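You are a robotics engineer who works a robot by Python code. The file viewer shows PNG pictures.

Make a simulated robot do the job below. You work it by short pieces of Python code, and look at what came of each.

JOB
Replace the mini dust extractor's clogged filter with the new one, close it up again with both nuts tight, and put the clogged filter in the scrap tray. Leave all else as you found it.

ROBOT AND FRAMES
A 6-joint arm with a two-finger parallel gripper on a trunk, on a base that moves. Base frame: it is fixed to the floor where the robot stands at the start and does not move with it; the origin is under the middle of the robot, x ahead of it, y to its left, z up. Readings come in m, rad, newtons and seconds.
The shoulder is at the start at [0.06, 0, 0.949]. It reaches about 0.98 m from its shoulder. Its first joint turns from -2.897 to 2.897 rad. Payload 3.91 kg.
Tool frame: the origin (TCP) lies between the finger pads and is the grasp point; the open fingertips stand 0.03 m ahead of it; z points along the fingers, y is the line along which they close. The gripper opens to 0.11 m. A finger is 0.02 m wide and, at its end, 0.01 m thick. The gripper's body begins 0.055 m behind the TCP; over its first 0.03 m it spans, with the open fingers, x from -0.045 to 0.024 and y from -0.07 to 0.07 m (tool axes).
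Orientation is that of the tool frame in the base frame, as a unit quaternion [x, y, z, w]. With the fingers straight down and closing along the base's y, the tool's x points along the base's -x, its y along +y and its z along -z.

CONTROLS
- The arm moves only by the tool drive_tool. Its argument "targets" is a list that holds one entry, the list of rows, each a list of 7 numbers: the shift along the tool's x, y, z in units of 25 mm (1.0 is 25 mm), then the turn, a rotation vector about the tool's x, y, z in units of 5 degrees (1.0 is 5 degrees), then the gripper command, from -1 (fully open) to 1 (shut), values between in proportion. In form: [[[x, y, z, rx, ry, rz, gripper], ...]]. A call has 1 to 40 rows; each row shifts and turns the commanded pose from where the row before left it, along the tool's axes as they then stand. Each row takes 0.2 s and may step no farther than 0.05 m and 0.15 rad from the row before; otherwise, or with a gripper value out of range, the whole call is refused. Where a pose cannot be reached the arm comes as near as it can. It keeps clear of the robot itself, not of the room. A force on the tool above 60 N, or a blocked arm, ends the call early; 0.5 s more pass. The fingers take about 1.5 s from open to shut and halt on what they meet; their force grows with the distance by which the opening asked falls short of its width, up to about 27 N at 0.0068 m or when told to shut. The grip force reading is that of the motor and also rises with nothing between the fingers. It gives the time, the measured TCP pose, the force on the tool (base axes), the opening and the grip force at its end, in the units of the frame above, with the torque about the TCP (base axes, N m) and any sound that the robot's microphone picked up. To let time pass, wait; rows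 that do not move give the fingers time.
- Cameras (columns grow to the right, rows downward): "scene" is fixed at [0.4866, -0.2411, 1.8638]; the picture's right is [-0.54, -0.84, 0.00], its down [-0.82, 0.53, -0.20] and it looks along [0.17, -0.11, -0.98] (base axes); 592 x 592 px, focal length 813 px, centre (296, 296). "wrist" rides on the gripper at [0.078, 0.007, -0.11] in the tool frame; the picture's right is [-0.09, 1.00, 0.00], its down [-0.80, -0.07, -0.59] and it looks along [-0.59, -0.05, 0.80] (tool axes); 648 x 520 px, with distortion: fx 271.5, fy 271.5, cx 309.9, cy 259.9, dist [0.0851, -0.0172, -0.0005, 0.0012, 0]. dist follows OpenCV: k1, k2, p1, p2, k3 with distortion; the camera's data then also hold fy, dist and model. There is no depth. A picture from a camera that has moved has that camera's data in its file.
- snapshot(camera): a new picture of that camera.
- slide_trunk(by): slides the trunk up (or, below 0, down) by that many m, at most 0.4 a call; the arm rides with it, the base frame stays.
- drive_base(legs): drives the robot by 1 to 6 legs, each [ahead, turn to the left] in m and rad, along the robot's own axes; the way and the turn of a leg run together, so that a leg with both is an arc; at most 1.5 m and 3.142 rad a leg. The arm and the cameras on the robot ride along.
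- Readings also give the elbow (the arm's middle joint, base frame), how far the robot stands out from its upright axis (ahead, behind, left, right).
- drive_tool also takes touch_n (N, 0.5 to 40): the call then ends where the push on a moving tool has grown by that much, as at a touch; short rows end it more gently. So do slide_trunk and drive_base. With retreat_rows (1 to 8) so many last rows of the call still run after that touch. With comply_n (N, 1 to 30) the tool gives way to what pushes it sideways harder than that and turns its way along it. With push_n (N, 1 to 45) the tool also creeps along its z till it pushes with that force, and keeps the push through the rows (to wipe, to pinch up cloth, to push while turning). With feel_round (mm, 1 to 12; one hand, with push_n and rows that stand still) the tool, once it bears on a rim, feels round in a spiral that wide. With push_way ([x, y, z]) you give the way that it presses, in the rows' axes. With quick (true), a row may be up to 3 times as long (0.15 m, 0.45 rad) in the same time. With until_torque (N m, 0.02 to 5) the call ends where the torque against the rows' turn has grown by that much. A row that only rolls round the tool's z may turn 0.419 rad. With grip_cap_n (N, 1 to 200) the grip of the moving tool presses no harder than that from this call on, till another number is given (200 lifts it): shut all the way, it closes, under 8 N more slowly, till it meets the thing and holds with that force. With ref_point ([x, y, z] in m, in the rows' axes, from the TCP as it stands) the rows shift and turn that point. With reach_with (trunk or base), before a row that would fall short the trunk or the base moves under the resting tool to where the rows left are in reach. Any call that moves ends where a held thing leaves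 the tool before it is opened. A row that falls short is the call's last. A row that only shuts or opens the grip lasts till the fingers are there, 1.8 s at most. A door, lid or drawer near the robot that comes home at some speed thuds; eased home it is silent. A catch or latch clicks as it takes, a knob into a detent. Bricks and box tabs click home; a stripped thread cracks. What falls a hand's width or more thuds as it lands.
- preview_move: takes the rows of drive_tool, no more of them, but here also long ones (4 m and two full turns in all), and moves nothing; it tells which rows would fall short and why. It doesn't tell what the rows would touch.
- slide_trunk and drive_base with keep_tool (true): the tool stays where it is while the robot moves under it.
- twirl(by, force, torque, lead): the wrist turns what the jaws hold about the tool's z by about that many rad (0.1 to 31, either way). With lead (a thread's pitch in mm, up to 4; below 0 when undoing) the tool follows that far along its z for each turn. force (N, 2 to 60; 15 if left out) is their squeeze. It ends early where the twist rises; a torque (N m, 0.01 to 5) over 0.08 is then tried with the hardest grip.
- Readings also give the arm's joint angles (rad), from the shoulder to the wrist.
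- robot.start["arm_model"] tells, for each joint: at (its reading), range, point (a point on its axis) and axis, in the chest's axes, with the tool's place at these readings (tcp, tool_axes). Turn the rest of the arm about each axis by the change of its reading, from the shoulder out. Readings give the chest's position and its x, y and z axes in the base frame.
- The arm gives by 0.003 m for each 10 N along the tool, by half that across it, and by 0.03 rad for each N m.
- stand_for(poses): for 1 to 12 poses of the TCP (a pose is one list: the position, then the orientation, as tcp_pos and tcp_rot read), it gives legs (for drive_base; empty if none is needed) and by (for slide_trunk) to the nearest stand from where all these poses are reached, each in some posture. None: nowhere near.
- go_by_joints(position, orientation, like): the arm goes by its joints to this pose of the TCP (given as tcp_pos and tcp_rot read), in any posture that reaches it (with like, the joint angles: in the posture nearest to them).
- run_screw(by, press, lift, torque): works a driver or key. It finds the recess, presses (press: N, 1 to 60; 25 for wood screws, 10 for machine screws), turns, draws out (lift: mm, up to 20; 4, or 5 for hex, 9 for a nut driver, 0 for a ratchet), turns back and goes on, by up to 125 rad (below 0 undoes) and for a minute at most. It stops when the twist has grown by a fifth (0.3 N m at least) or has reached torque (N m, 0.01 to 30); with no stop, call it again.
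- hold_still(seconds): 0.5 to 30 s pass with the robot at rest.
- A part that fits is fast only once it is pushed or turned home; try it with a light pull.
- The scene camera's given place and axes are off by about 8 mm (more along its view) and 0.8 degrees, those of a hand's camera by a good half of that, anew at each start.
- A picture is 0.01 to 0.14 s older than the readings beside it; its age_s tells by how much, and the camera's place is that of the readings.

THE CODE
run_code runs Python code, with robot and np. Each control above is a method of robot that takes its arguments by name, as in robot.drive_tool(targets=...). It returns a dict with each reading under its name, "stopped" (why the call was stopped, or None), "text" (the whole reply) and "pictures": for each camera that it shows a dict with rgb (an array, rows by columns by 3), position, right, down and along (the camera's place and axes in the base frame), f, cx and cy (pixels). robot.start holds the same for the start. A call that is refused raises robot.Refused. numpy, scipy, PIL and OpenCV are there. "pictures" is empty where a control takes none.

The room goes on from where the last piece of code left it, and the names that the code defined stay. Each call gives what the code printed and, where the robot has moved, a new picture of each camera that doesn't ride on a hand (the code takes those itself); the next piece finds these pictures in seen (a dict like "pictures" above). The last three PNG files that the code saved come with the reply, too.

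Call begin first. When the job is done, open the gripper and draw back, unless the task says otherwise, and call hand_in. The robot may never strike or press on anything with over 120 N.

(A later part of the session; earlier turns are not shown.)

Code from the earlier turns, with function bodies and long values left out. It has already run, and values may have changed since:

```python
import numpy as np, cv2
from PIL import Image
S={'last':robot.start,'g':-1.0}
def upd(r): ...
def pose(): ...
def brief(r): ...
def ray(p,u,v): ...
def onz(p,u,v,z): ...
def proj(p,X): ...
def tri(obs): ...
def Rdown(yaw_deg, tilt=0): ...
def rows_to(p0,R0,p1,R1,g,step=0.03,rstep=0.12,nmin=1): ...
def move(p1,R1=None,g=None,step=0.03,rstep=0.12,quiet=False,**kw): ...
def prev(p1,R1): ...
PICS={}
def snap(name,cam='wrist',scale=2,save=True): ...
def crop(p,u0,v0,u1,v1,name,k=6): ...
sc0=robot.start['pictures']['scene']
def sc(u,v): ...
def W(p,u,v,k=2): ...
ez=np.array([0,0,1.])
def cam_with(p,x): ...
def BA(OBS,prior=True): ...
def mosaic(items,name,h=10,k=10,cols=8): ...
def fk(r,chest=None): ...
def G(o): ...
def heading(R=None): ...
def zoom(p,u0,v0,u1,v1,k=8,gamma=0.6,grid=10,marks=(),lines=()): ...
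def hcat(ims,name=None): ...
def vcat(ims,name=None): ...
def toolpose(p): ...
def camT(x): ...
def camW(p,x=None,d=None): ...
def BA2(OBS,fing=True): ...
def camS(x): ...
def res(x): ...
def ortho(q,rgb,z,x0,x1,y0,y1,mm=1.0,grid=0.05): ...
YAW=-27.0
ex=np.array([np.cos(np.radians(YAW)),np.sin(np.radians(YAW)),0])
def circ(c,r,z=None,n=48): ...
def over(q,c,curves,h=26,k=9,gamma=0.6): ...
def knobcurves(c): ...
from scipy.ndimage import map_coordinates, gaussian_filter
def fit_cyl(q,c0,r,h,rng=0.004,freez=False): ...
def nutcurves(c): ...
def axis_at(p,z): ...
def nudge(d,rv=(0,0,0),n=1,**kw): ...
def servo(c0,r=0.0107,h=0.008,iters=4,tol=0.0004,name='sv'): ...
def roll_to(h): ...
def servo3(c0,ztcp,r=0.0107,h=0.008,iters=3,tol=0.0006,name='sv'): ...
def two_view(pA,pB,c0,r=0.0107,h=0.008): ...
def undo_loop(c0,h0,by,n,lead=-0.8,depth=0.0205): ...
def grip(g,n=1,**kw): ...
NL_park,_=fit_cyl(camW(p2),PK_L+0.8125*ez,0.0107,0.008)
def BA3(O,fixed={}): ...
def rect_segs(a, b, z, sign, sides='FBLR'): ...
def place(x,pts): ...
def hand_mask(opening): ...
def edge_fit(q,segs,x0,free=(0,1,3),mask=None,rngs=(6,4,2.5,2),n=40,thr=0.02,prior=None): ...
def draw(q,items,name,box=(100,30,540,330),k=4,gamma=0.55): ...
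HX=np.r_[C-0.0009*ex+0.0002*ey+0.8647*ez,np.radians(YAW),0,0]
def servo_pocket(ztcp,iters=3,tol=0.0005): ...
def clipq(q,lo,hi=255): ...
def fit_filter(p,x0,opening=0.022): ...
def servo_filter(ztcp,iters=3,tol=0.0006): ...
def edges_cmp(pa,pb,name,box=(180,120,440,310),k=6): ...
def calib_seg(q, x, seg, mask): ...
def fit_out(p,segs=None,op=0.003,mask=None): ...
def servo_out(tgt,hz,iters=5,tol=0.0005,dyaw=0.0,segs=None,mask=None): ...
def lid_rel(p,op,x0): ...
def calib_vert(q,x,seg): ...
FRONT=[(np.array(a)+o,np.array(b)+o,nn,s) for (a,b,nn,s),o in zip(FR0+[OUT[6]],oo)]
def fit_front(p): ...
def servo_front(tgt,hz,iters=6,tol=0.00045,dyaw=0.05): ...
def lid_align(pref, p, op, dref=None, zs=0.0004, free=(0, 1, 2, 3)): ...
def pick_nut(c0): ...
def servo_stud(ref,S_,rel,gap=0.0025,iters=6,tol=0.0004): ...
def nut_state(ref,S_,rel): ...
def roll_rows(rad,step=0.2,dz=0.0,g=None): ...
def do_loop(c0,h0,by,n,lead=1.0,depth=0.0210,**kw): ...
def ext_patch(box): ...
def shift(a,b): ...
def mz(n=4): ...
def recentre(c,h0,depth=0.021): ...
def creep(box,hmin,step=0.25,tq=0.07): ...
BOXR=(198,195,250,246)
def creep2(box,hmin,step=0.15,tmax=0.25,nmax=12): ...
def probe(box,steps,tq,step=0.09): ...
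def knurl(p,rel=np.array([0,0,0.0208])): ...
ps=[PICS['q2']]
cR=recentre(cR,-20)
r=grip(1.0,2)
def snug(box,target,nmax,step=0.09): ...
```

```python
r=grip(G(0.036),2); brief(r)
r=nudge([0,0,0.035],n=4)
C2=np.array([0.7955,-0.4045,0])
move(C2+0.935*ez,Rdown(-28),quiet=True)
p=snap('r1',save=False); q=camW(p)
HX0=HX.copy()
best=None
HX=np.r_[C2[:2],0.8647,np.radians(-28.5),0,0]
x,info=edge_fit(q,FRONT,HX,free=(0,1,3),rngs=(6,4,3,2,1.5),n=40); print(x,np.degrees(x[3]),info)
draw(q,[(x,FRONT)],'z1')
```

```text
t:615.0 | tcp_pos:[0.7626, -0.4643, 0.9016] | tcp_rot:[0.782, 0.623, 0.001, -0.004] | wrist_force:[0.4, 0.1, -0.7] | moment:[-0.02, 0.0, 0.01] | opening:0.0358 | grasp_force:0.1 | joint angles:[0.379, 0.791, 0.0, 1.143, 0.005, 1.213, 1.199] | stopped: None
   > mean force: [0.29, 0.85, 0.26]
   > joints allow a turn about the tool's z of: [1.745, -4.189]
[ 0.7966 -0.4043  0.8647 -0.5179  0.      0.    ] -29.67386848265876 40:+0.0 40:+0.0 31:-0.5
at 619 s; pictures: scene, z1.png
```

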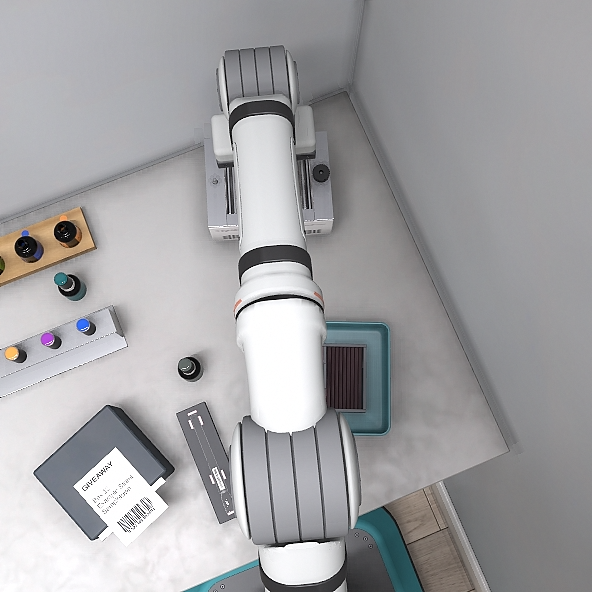

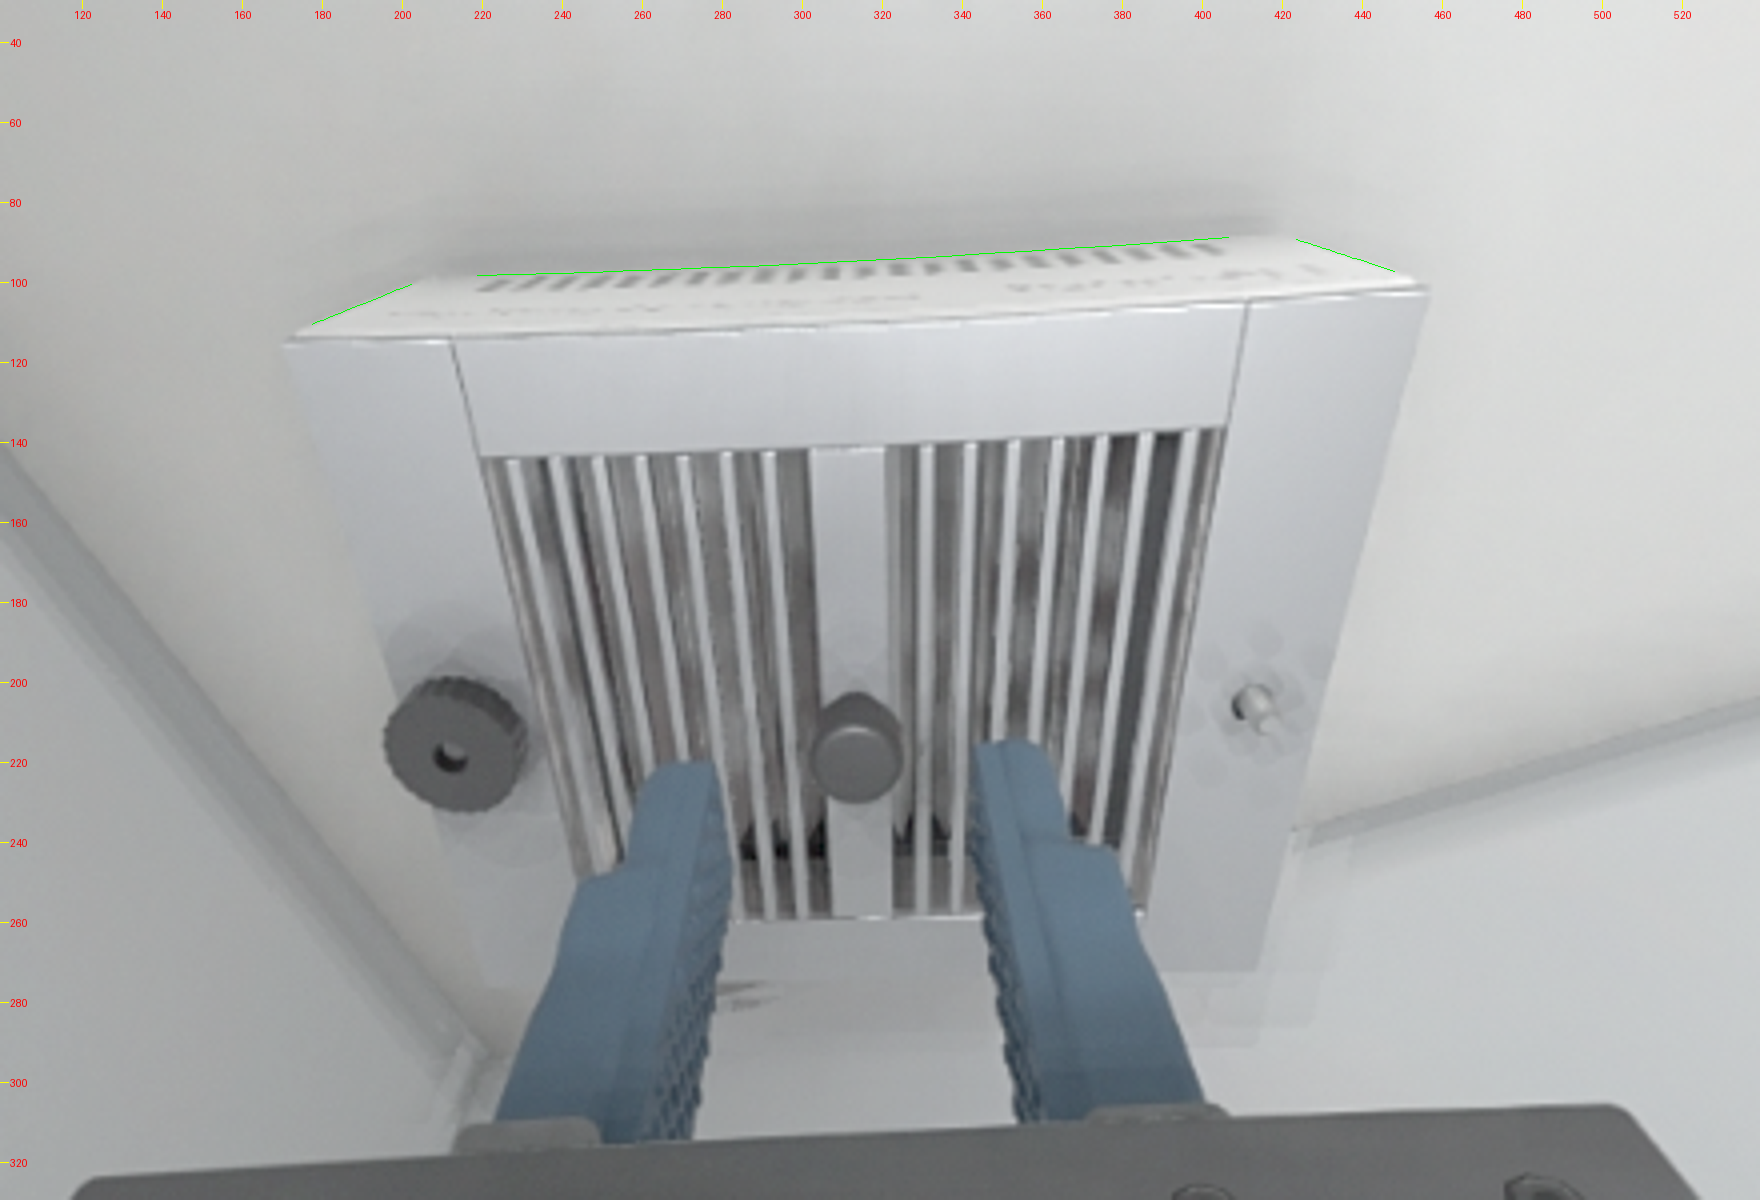

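```python
HX=x.copy(); SL=place(x,[0.00035,0.0672,0.0125])[0]; print(SL)
move([SL[0],SL[1],0.935],Rdown(YAW),quiet=True); move([SL[0],SL[1],0.914],Rdown(YAW),step=0.008,quiet=True)
p=snap('sL2',save=False); d,cc=lid_align(PICS['r1'],p,0.036); p['d']=d; print(d,cc)
hcat([over(camW(PICS[nm]),SL-[0,0,0.004],[circ(SL,0.0025,0.8677),circ(SL,0.0018)],h=14,k=18,gamma=1.3) for nm in('r1','sL2')],'z2')
NREL=pick_nut(NL_park)
```

```text
[ 0.8302 -0.3461  0.8772]
[-0.0006 -0.0006  0.0014  0.      0.      0.0001] 0.8017093985585892
  seen [ 0.6912 -0.3527  0.8125] score 0.41 err mm [ 0.4  2.2 -0.2]
  seen [ 0.6909 -0.3527  0.8125] score 0.41 err mm [-0.1 -0.1  0.3]
  seen [ 0.6901 -0.3523  0.8125] score 0.35 err mm [ 0.  -0.7 -0.3]
  seen [ 0.6905 -0.353   0.8125] score 0.35 err mm [-0.8 -0.2 -0.1]
  seen [ 0.6906 -0.353   0.8125] score 0.37 err mm [ 0.3 -0.8 -0.4]
  seen [ 0.6908 -0.3528  0.8125] score 0.33 err mm [-0.1  0.3 -1. ]
rel before [0.0002 0.0002 0.0215]
t:630.5 | tcp_pos:[0.6924, -0.3525, 0.8331] | tcp_rot:[0.23, 0.973, 0.001, -0.002] | wrist_force:[0.5, -0.4, -0.2] | moment:[0.01, 0.0, -0.02] | opening:0.02 | grasp_force:12.5 | joint angles:[0.281, 0.586, 0.0, 1.728, -0.002, 0.831, -0.031] | stopped: None
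   > mean force: [0.05, 0.07, 0.51]
   > joints allow a turn about the tool's z of: [2.967, -2.967]
rel held [0.0002 0.0001 0.0215] 0.46612440652317816
at 632 s; pictures: scene, z2.png, z1.png
```

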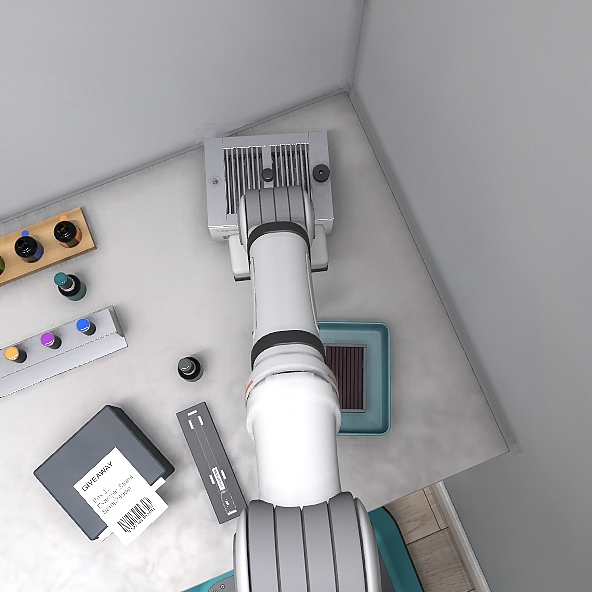

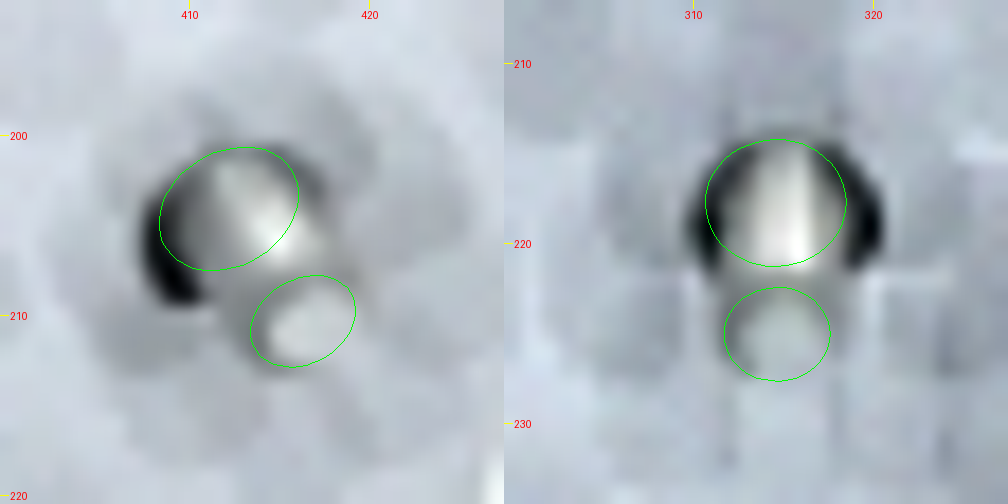

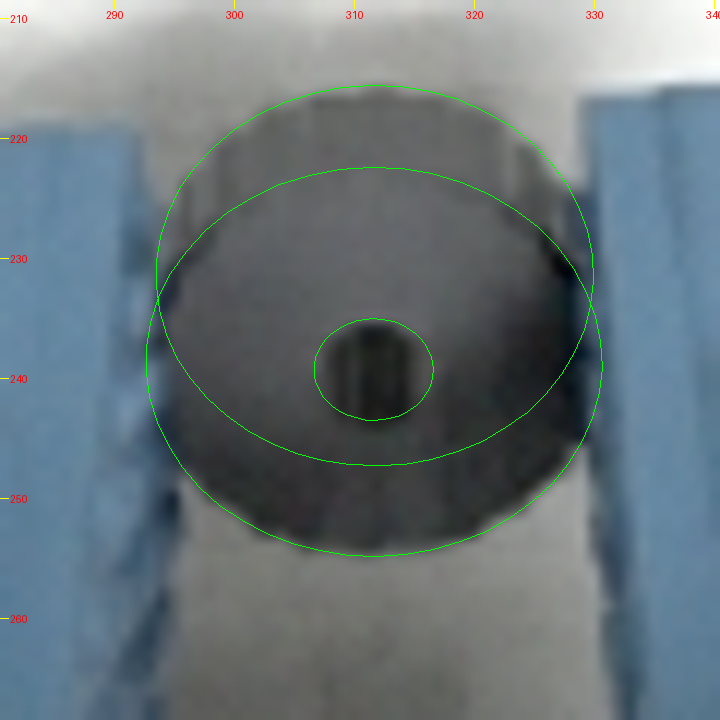

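```python
move([pose()[0][0],pose()[0][1],0.94],quiet=True)
move([SL[0],SL[1],0.94],Rdown(YAW),quiet=True)
move([SL[0],SL[1],0.916],Rdown(YAW),step=0.008,quiet=True)
e=servo_stud('sL2',SL,NREL,gap=0.003)
r=nudge([e[0]*0.5,e[1]*0.5,-0.012],n=20,touch_n=2.5); brief(r)
p=nut_state('sL2',SL,NREL)
zoom(p,260,190,370,280,9).save('z1.png')
```

```text
cc 0.99 d [ 0.2 -0.9 -0.6  0.   0.   1.7] err mm [ 0.03  1.84 -2.45]
   cc 0.99 d [-0.4 -0.8  0.4  0.   0.   0.5] err mm [ 0.16  0.54 -0.91]
   cc 0.99 d [0.  0.3 0.5 0.  0.  0.4] err mm [-0.15  0.51 -0.02]
   cc 0.99 d [-0.9 -0.2  0.6  0.   0.   0.1] err mm [ 0.54 -0.09  0.23]
   cc 0.99 d [-0.8 -0.4  0.6  0.   0.   1.1] err mm [-0.68  0.52  0.68]
   cc 0.99 d [-0.5 -0.5  0.8  0.   0.   2. ] err mm [ 0.17  0.07 -0.01]
t:641.8 | tcp_pos:[0.8305, -0.3458, 0.9049] | tcp_rot:[0.234, 0.972, -0.002, 0.001] | wrist_force:[-0.6, 0.7, -1.4] | moment:[0.05, 0.04, 0.03] | opening:0.02 | grasp_force:12.8 | joint angles:[0.171, 0.794, 0.0, 1.131, -0.002, 1.215, 0.086] | stopped: stopped in row 17: the force on the tool changed by as much as was asked; the commanded pose now lies on the row's line, as far along as the tool got
   > joints allow a turn about the tool's z of: [2.793, -2.967]
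   > stopped in row 17: the force on the tool changed by as much as was asked; the commanded pose now lies on the row's line, as far along as the tool got
cc 0.98 nut bottom rel. stud tip mm [-0.44  0.63 -6.07]
at 642 s; pictures: scene, z1.png
```

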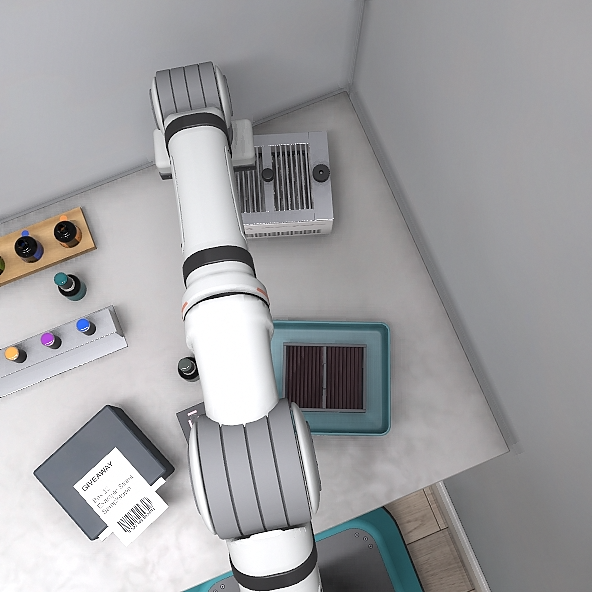

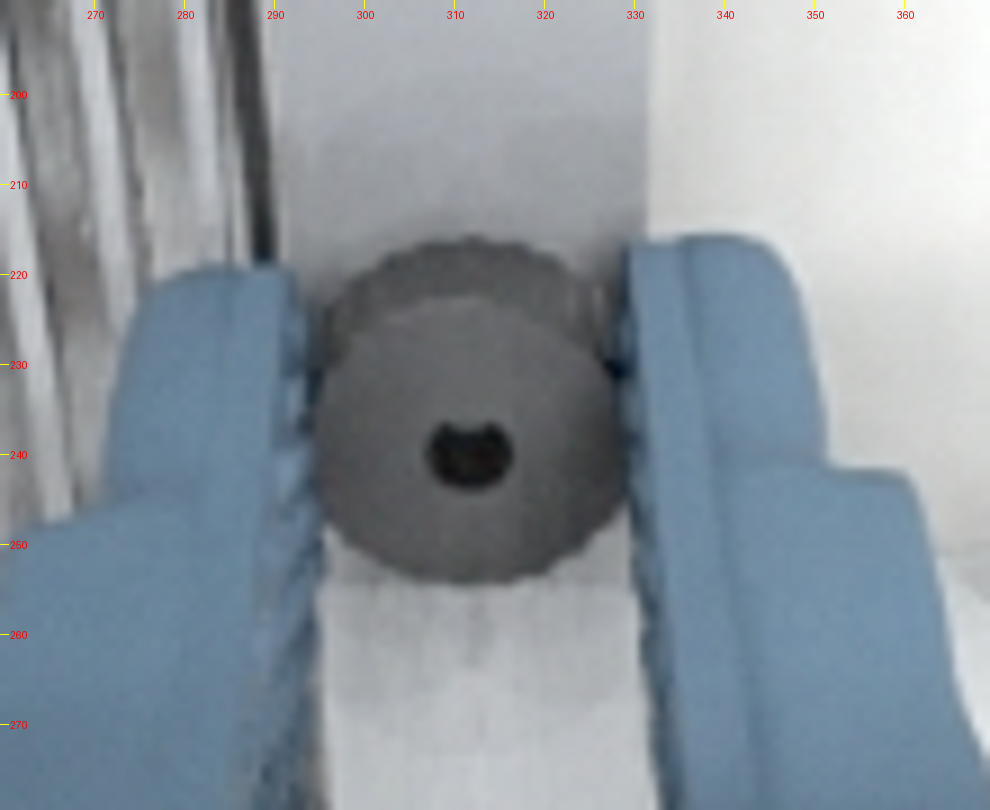

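```python
S['g']=1.0
r=upd(robot.drive_tool(targets=[roll_rows(-np.radians(60-heading()))],push_n=2,grip_cap_n=15)); brief(r); print(heading())
r=upd(robot.drive_tool(targets=[roll_rows(2.6,0.15)],push_n=3,until_torque=0.1)); brief(r); print(heading())
assert not r['stopped']
r=grip(G(0.034),2); brief(r)
r=nudge([0,0,0.0015])
tp,R=toolpose(snap('A',save=False))
cL=do_loop(np.r_[tp[:2],0.883],61,2.6,6)
p=snap('e2',save=False); q=camW(p)
over(q,cL,nutcurves(cL),h=60,k=8).save('z1.png')
```

```text
t:643.8 | tcp_pos:[0.83, -0.3451, 0.9022] | tcp_rot:[-0.497, 0.868, 0.0, 0.0] | wrist_force:[0.3, 0.0, 0.9] | moment:[-0.01, 0.0, 0.02] | opening:0.0204 | grasp_force:12.3 | joint angles:[0.173, 0.796, 0.0, 1.131, 0.0, 1.215, -1.429] | stopped: None
   > joints allow a turn about the tool's z of: [4.363, -1.571]
59.5892344083322
t:647.8 | tcp_pos:[0.8304, -0.3445, 0.904] | tcp_rot:[0.703, 0.711, -0.001, -0.001] | wrist_force:[2.3, 1.5, 2.6] | moment:[0.07, 0.05, 0.01] | opening:0.0198 | grasp_force:15.1 | joint angles:[0.173, 0.796, 0.0, 1.131, 0.0, 1.213, 1.171] | stopped: None
   > joints allow a turn about the tool's z of: [1.745, -4.189]
-89.3516825621883
t:648.8 | tcp_pos:[0.83, -0.347, 0.9006] | tcp_rot:[0.704, 0.71, -0.001, -0.001] | wrist_force:[-0.2, 0.0, 0.1] | moment:[0.02, 0.03, -0.01] | opening:0.0337 | grasp_force:0.1 | joint angles:[0.173, 0.799, 0.0, 1.133, 0.0, 1.211, 1.171] | stopped: None
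   > mean force: [0.38, 0.87, 0.89]
   > joints allow a turn about the tool's z of: [1.745, -4.189]
0 nut [ 0.8309 -0.3448  0.8814] err [ 0.3 -0.2  0.6] | tcp [0.8307, -0.3445, 0.9039] open 0.0329 rolled 2.601 total 2.6 strokes 2 None
1 nut [ 0.8306 -0.3454  0.8834] err [ 0.3 -0.3  2.1] | tcp [0.8307, -0.345, 0.903] open 0.0341 rolled 2.601 total 5.2 strokes 2 None
2 nut [ 0.8307 -0.3452  0.8836] err [-0.3 -0.4  1.2] | tcp [0.8309, -0.3464, 0.9034] open 0.0319 rolled 2.601 total 7.8 strokes 2 None
3 nut [ 0.83   -0.3456  0.8819] err [-0.3  0.4 -0.6] | tcp [0.8309, -0.3446, 0.9029] open 0.0336 rolled 2.601 total 10.4 strokes 2 None
4 nut [ 0.8303 -0.3448  0.8819] err [-0.2  0.1  0.4] | tcp [0.8298, -0.3452, 0.9017] open 0.0343 rolled 2.601 total 13.0 strokes 2 None
5 nut [ 0.8298 -0.3449  0.8816] err [-0.  -0.4  0.2] | tcp [0.83, -0.344, 0.9028] open 0.0332 rolled 2.601 total 15.6 strokes 2 None
at 709 s; pictures: scene, z1.png
```

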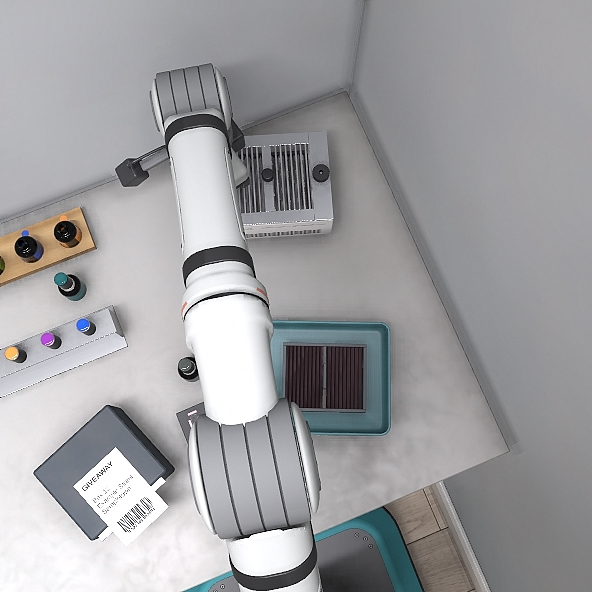

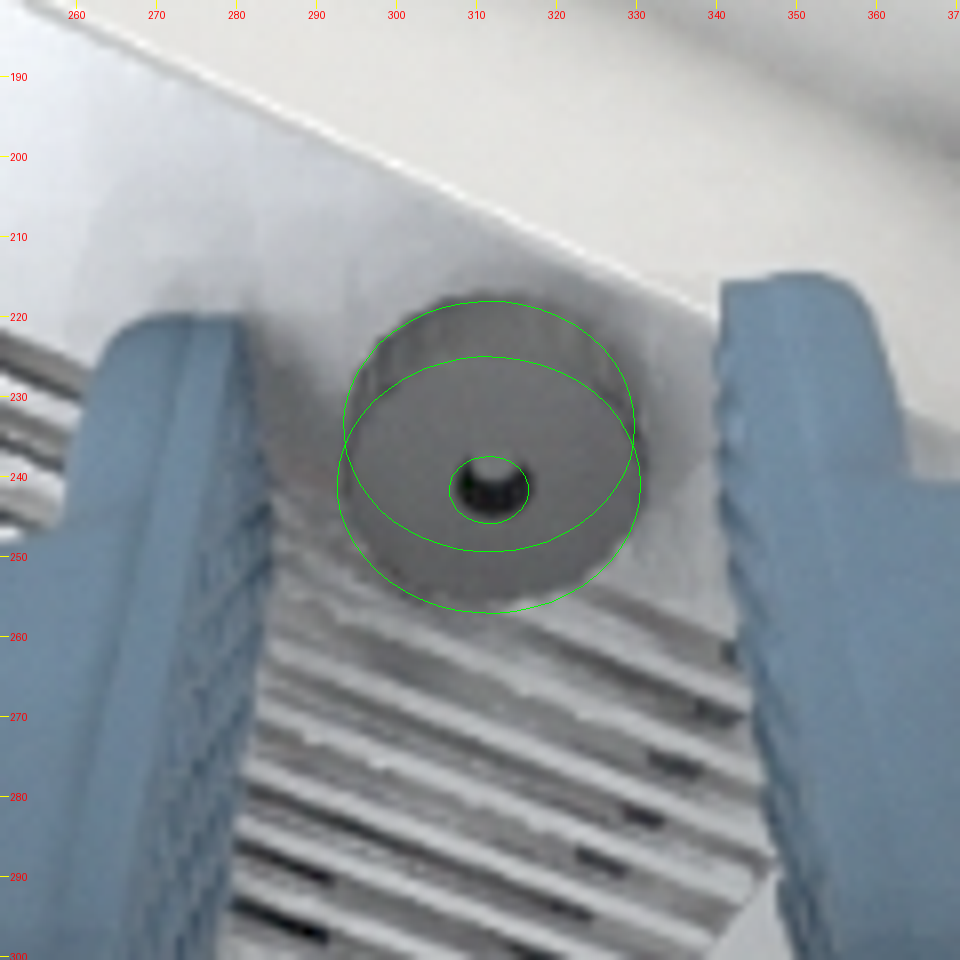

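```python
BOXL=(303,198,342,242)
def snug2(box,target,hmin,step=0.15):
    a=ext_patch(box); tot=0; h_prev=heading(); ms=[]
    while heading()-np.degrees(step)>hmin:
        r=upd(robot.drive_tool(targets=[roll_rows(step,0.04,dz=step/6.283*0.0008)],until_torque=0.35))
        tot+=np.radians(h_prev-heading()); h_prev=heading(); s_=shift(a,ext_patch(box)); ms.append(r['moment'][2])
        print('turned %.2f'%tot,'M',r['moment'],'F',r['wrist_force'],'open',r['opening'],'ext px',s_.round(2),r['stopped'],[l for l in r['text'].split('\n') if 'sound' in l or 'hear' in l])
        if r['stopped'] or np.abs(s_).max()>0.7 or np.mean(ms[-2:])>=target: return True
    return False
cL=recentre(cL,61)
r=grip(1.0,1,grip_cap_n=200); r=grip(1.0,2); brief(r)
snug2(BOXL,0.30,-92)
```

```text
seen [ 0.8299 -0.3447  0.8817] score 0.60 err mm [-0.1 -0.1 -0.1]
t:712.4 | tcp_pos:[0.8298, -0.3443, 0.9028] | tcp_rot:[-0.509, 0.861, -0.002, 0.0] | wrist_force:[0.7, -0.6, -0.2] | moment:[0.01, -0.05, 0.02] | opening:0.0203 | grasp_force:26.7 | joint angles:[0.171, 0.792, 0.0, 1.14, 0.0, 1.206, -1.456] | stopped: None
   > mean force: [0.95, -0.07, -0.14]
   > joints allow a turn about the tool's z of: [4.363, -1.571]
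turned 0.16 M [-0.06, -0.03, 0.01] F [0.0, -0.6, 0.4] open 0.0202 ext px [-0.02 -0.  ] None []
turned 0.30 M [0.07, 0.02, 0.03] F [2.7, -2.2, 0.7] open 0.0202 ext px [-0.01 -0.01] None []
turned 0.45 M [0.04, 0.03, -0.01] F [-0.3, 1.0, 1.1] open 0.0198 ext px [ 0.01 -0.02] None []
turned 0.60 M [-0.03, -0.05, 0.08] F [-2.2, 0.2, 0.2] open 0.0195 ext px [-0.35 -0.02] None []
turned 0.75 M [-0.11, -0.02, 0.0] F [-1.8, 1.5, -0.6] open 0.0194 ext px [-0.35 -0.01] None []
turned 0.90 M [-0.13, 0.05, 0.07] F [-2.7, -2.2, -0.5] open 0.0194 ext px [-0.32 -0.  ] None []
turned 1.05 M [-0.1, 0.0, 0.11] F [-2.4, 0.2, 0.4] open 0.0194 ext px [-0.31 -0.03] None []
turned 1.20 M [-0.1, 0.07, 0.12] F [-0.4, 0.4, 0.8] open 0.0194 ext px [-0.35 -0.03] None []
turned 1.35 M [0.04, -0.03, 0.11] F [1.2, -2.0, -0.1] open 0.0194 ext px [-0.33  0.02] None []
turned 1.50 M [-0.07, 0.0, 0.16] F [0.3, 3.3, 0.6] open 0.0196 ext px [-0.32 -0.01] None []
turned 1.65 M [0.13, 0.0, 0.07] F [0.4, 0.2, 0.5] open 0.0196 ext px [-0.3  0. ] None []
turned 1.80 M [0.02, -0.03, 0.12] F [1.9, 3.0, 0.6] open 0.0196 ext px [-0.31 -0.  ] None []
turned 1.95 M [-0.05, 0.06, 0.17] F [1.7, 2.8, 0.9] open 0.0196 ext px [-0.31  0.01] None []
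turned 2.10 M [0.03, -0.01, 0.24] F [1.3, 2.6, 0.9] open 0.0196 ext px [-0.31  0.01] None []
turned 2.25 M [-0.07, -0.04, 0.14] F [0.9, 2.9, -0.1] open 0.0196 ext px [-0.31  0.03] None []
turned 2.39 M [-0.03, 0.09, 0.14] F [1.2, 3.0, 0.7] open 0.0196 ext px [-0.32  0.  ] None []
turned 2.55 M [0.06, -0.13, 0.22] F [0.2, 3.8, -0.6] open 0.0198 ext px [-0.33  0.01] None []
at 730 s; pictures: scene
```

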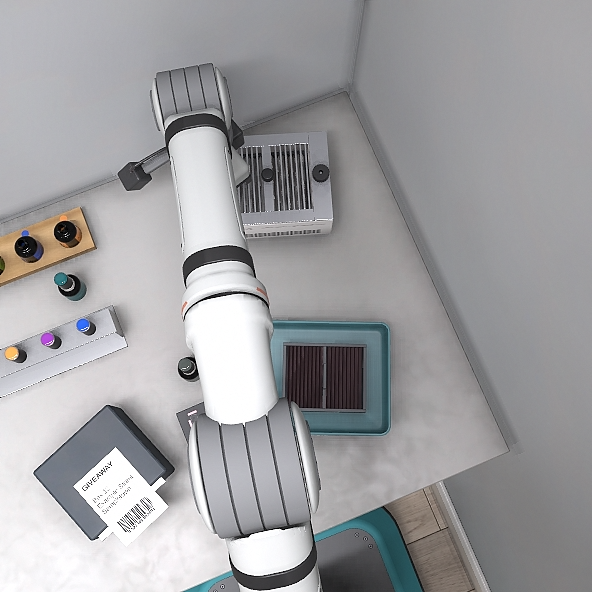

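```python
r=grip(G(0.034),2)
cL=recentre(cL,45)
r=grip(1.0,1,grip_cap_n=200); r=grip(1.0,2); brief(r)
snug2(BOXL,0.295,-70,step=0.11)
print(S['last']['text'])
```

```text
seen [ 0.8303 -0.3449  0.8807] score 0.62 err mm [1.4 0.1 0.6]
  seen [ 0.8306 -0.3437  0.8807] score 0.63 err mm [-0.3  0.2 -0.6]
t:734.9 | tcp_pos:[0.8307, -0.3434, 0.9021] | tcp_rot:[-0.386, 0.923, -0.001, 0.001] | wrist_force:[0.7, 3.1, 0.3] | moment:[0.02, -0.01, 0.05] | opening:0.0202 | grasp_force:26.9 | joint angles:[0.171, 0.796, 0.0, 1.131, -0.002, 1.211, -1.178] | stopped: None
   > mean force: [0.84, 2.29, 0.43]
   > joints allow a turn about the tool's z of: [4.189, -1.745]
turned 0.11 M [-0.09, -0.01, 0.23] F [-0.1, 2.6, 0.5] open 0.0202 ext px [-0. -0.] None []
turned 0.22 M [-0.04, -0.01, 0.2] F [-0.8, 0.6, 1.3] open 0.0202 ext px [ 0.01 -0.  ] None []
turned 0.33 M [0.05, 0.04, 0.15] F [-0.7, -0.5, 0.9] open 0.0202 ext px [-0.01  0.01] None []
turned 0.43 M [-0.07, 0.03, 0.24] F [0.1, 0.3, 1.5] open 0.0202 ext px [0. 0.] None []
turned 0.55 M [0.05, 0.01, 0.24] F [-1.3, -0.1, -0.4] open 0.0202 ext px [-0.  0.] None []
turned 0.65 M [0.0, -0.02, 0.24] F [-0.5, -0.3, 0.8] open 0.0202 ext px [-0.01  0.02] None []
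turned 0.76 M [0.01, -0.03, 0.31] F [-0.6, 0.5, 1.3] open 0.0199 ext px [-0.01  0.02] None []
turned 0.88 M [0.18, -0.08, 0.15] F [2.0, -1.8, 0.9] open 0.0199 ext px [-0.03  0.03] None []
turned 0.98 M [0.12, -0.04, 0.31] F [-1.5, -0.9, 1.2] open 0.0199 ext px [-0.03  0.01] None []
turned 1.10 M [0.02, -0.01, 0.25] F [-0.6, -0.1, 0.8] open 0.02 ext px [-0.02  0.01] None []
turned 1.20 M [-0.04, 0.01, 0.35] F [1.4, -0.9, 0.4] open 0.02 ext px [-0.03  0.03] None []
t: 745.8
tcp_pos: [0.8308, -0.3439, 0.9019]
tcp_rot: [0.203, 0.979, -0.001, 0.002]
wrist_force: [1.4, -0.9, 0.4]
moment: [-0.04, 0.01, 0.35]
opening: 0.02
grasp_force: 26.8
joint angles: [0.171, 0.796, 0.0, 1.133, -0.003, 1.21, 0.024]
elbow: [0.5009, -0.2071, 1.2015]
joints allow a turn about the tool's z of: [2.967, -2.967]
trunk travel left (down, up): [-0.374, 0.236]
robot x, y, heading: [0.1486, -0.0782, -0.214]
stands out: [0.77, 0.26, 0.263, 0.263]
chest position: [0.1501, -0.0777, 0.9477]
chest axes: [[0.9767, -0.2144, -0.0003], [0.2144, 0.9767, 0.0001], [0.0003, -0.0002, 1.0]]
at 746 s; pictures: scene
```

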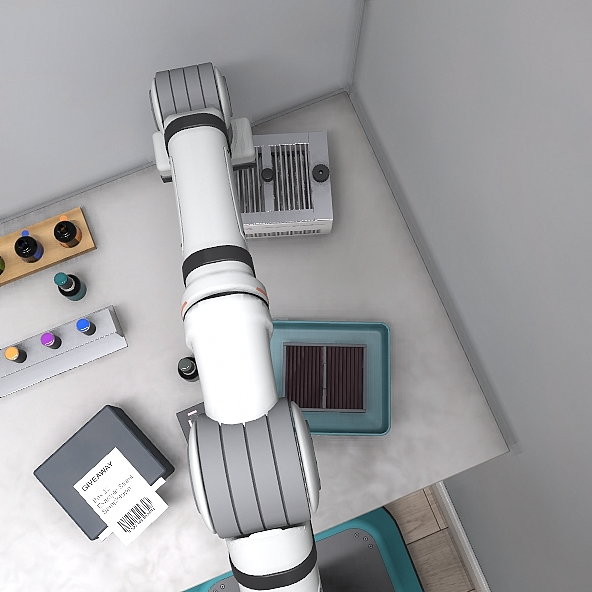

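```python
r=grip(G(0.036),2); brief(r)
r=nudge([0,0,0.04],n=4)
move([cR[0],cR[1],0.94],Rdown(-30),quiet=True)
move([cR[0],cR[1],0.917],Rdown(-30),step=0.008,quiet=True)
cR[2]=0.8803
c,p,q=servo3(cR,0.916,iters=2)
r=nudge([0,0,-0.0135],n=6,touch_n=3)
c,p,q=servo3(c,0.9015,iters=3,tol=0.0005)
r=grip(1.0,1,grip_cap_n=200); r=grip(1.0,2); brief(r)
snug2(BOXR,0.25,-62,step=0.07)
r=grip(G(0.036),2); brief(r)
r=nudge([0,0,0.04],n=4)
```

```text
t:746.8 | tcp_pos:[0.8306, -0.3451, 0.9024] | tcp_rot:[0.209, 0.978, -0.001, 0.002] | wrist_force:[0.8, 0.2, -0.3] | moment:[0.0, -0.03, 0.0] | opening:0.036 | grasp_force:0.2 | joint angles:[0.171, 0.794, 0.0, 1.136, -0.002, 1.208, 0.035] | stopped: None
   > mean force: [0.58, -0.38, 0.3]
   > joints allow a turn about the tool's z of: [2.967, -2.967]
  seen [ 0.764  -0.4624  0.8803] score 0.54 err mm [ 0.  -0.6 -1.4]
  seen [ 0.7641 -0.4631  0.8803] score 0.54 err mm [-0.2 -0.6 -0. ]
  seen [ 0.7641 -0.4631  0.8803] score 0.54 err mm [-0.2 -0.6 -0. ]
  seen [ 0.7629 -0.4625  0.8803] score 0.53 err mm [-0.5  0.5 -1.8]
  seen [ 0.7633 -0.4629  0.8803] score 0.53 err mm [ 0.3 -0.  -0.3]
t:754.6 | tcp_pos:[0.763, -0.4628, 0.9016] | tcp_rot:[0.258, 0.966, -0.002, -0.004] | wrist_force:[-0.7, 0.4, 0.1] | moment:[-0.01, -0.02, -0.02] | opening:0.0209 | grasp_force:27.3 | joint angles:[0.372, 0.791, 0.0, 1.143, -0.007, 1.213, -0.063] | stopped: None
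   > mean force: [-0.2, 0.2, 0.16]
   > joints allow a turn about the tool's z of: [2.967, -2.793]
turned 0.07 M [0.12, -0.05, 0.02] F [-0.9, -0.7, -0.5] open 0.0209 ext px [0. 0.] None []
turned 0.14 M [0.0, 0.02, 0.14] F [-0.7, -0.1, -0.4] open 0.0208 ext px [ 0. -0.] None []
turned 0.21 M [-0.04, 0.04, 0.12] F [-1.7, -2.8, -0.8] open 0.0208 ext px [-0.32  0.13] None []
turned 0.29 M [0.02, 0.02, 0.06] F [-1.7, -1.6, -1.4] open 0.0204 ext px [-0.5   0.11] None []
turned 0.35 M [-0.09, 0.05, -0.01] F [-0.5, -2.8, -0.7] open 0.0196 ext px [-0.45  0.15] None []
turned 0.42 M [-0.01, 0.01, 0.17] F [-2.7, -2.4, -1.9] open 0.0196 ext px [-0.75  0.17] None []
t:760.8 | tcp_pos:[0.7643, -0.4621, 0.9034] | tcp_rot:[0.454, 0.891, -0.003, -0.004] | wrist_force:[-0.4, 0.2, -0.6] | moment:[0.03, -0.03, 0.04] | opening:0.0354 | grasp_force:0.0 | joint angles:[0.372, 0.791, 0.0, 1.14, -0.007, 1.218, 0.358] | stopped: None
   > mean force: [-0.95, -0.25, -1.1]
   > joints allow a turn about the tool's z of: [2.618, -3.316]
at 763 s; pictures: scene
```

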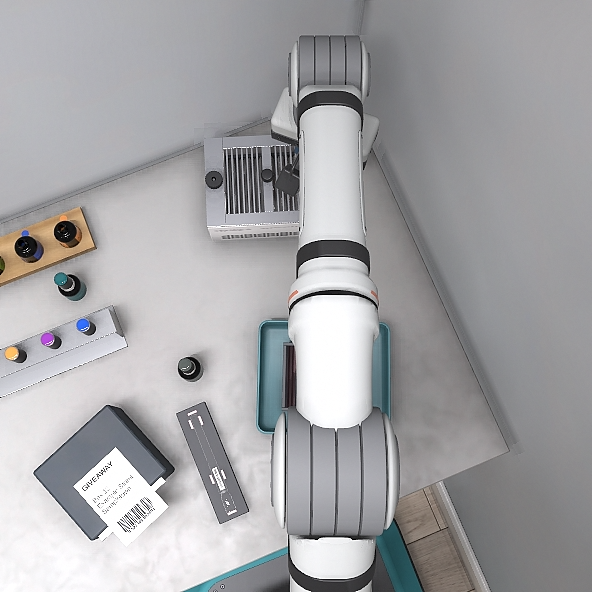

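```python
C3=np.array([0.797,-0.403,0])
move(C3-0.03*ex+0.96*ez,Rdown(-29.5),quiet=True)
move(C3-0.105*ex+0.93*ez,Rdown(-29.5,15),quiet=True,g=G(0.11))
p=snap('v1',save=False)
vcat([zoom(PICS['b3'],205,170,435,320,7),zoom(p,205,170,435,320,7)],'z1')
move([0.66,-0.33,1.0],Rdown(-29.5),quiet=True)
snap('v2')
r=move([0.50,0.12,1.12],Rdown(0))
a=sc0['rgb']; b=robot.snapshot(camera='scene')['pictures']['scene']['rgb']
Image.fromarray(np.hstack([a,b])).resize((592*3,888),Image.BICUBIC).save('z2.png')
```

```text
t:770.0 | tcp_pos:[0.5022, 0.1216, 1.121] | tcp_rot:[0.001, 1.0, 0.0, 0.0] | wrist_force:[0.1, -1.1, -0.3] | moment:[0.03, 0.02, -0.02] | opening:0.11 | grasp_force:0.0 | joint angles:[-0.841, -0.115, 0.0, 1.852, 0.0, 1.403, 0.625] | stopped: None
   > joints allow a turn about the tool's z of: [2.269, -3.491]
at 770 s; pictures: scene, v2.png, z2.png
```

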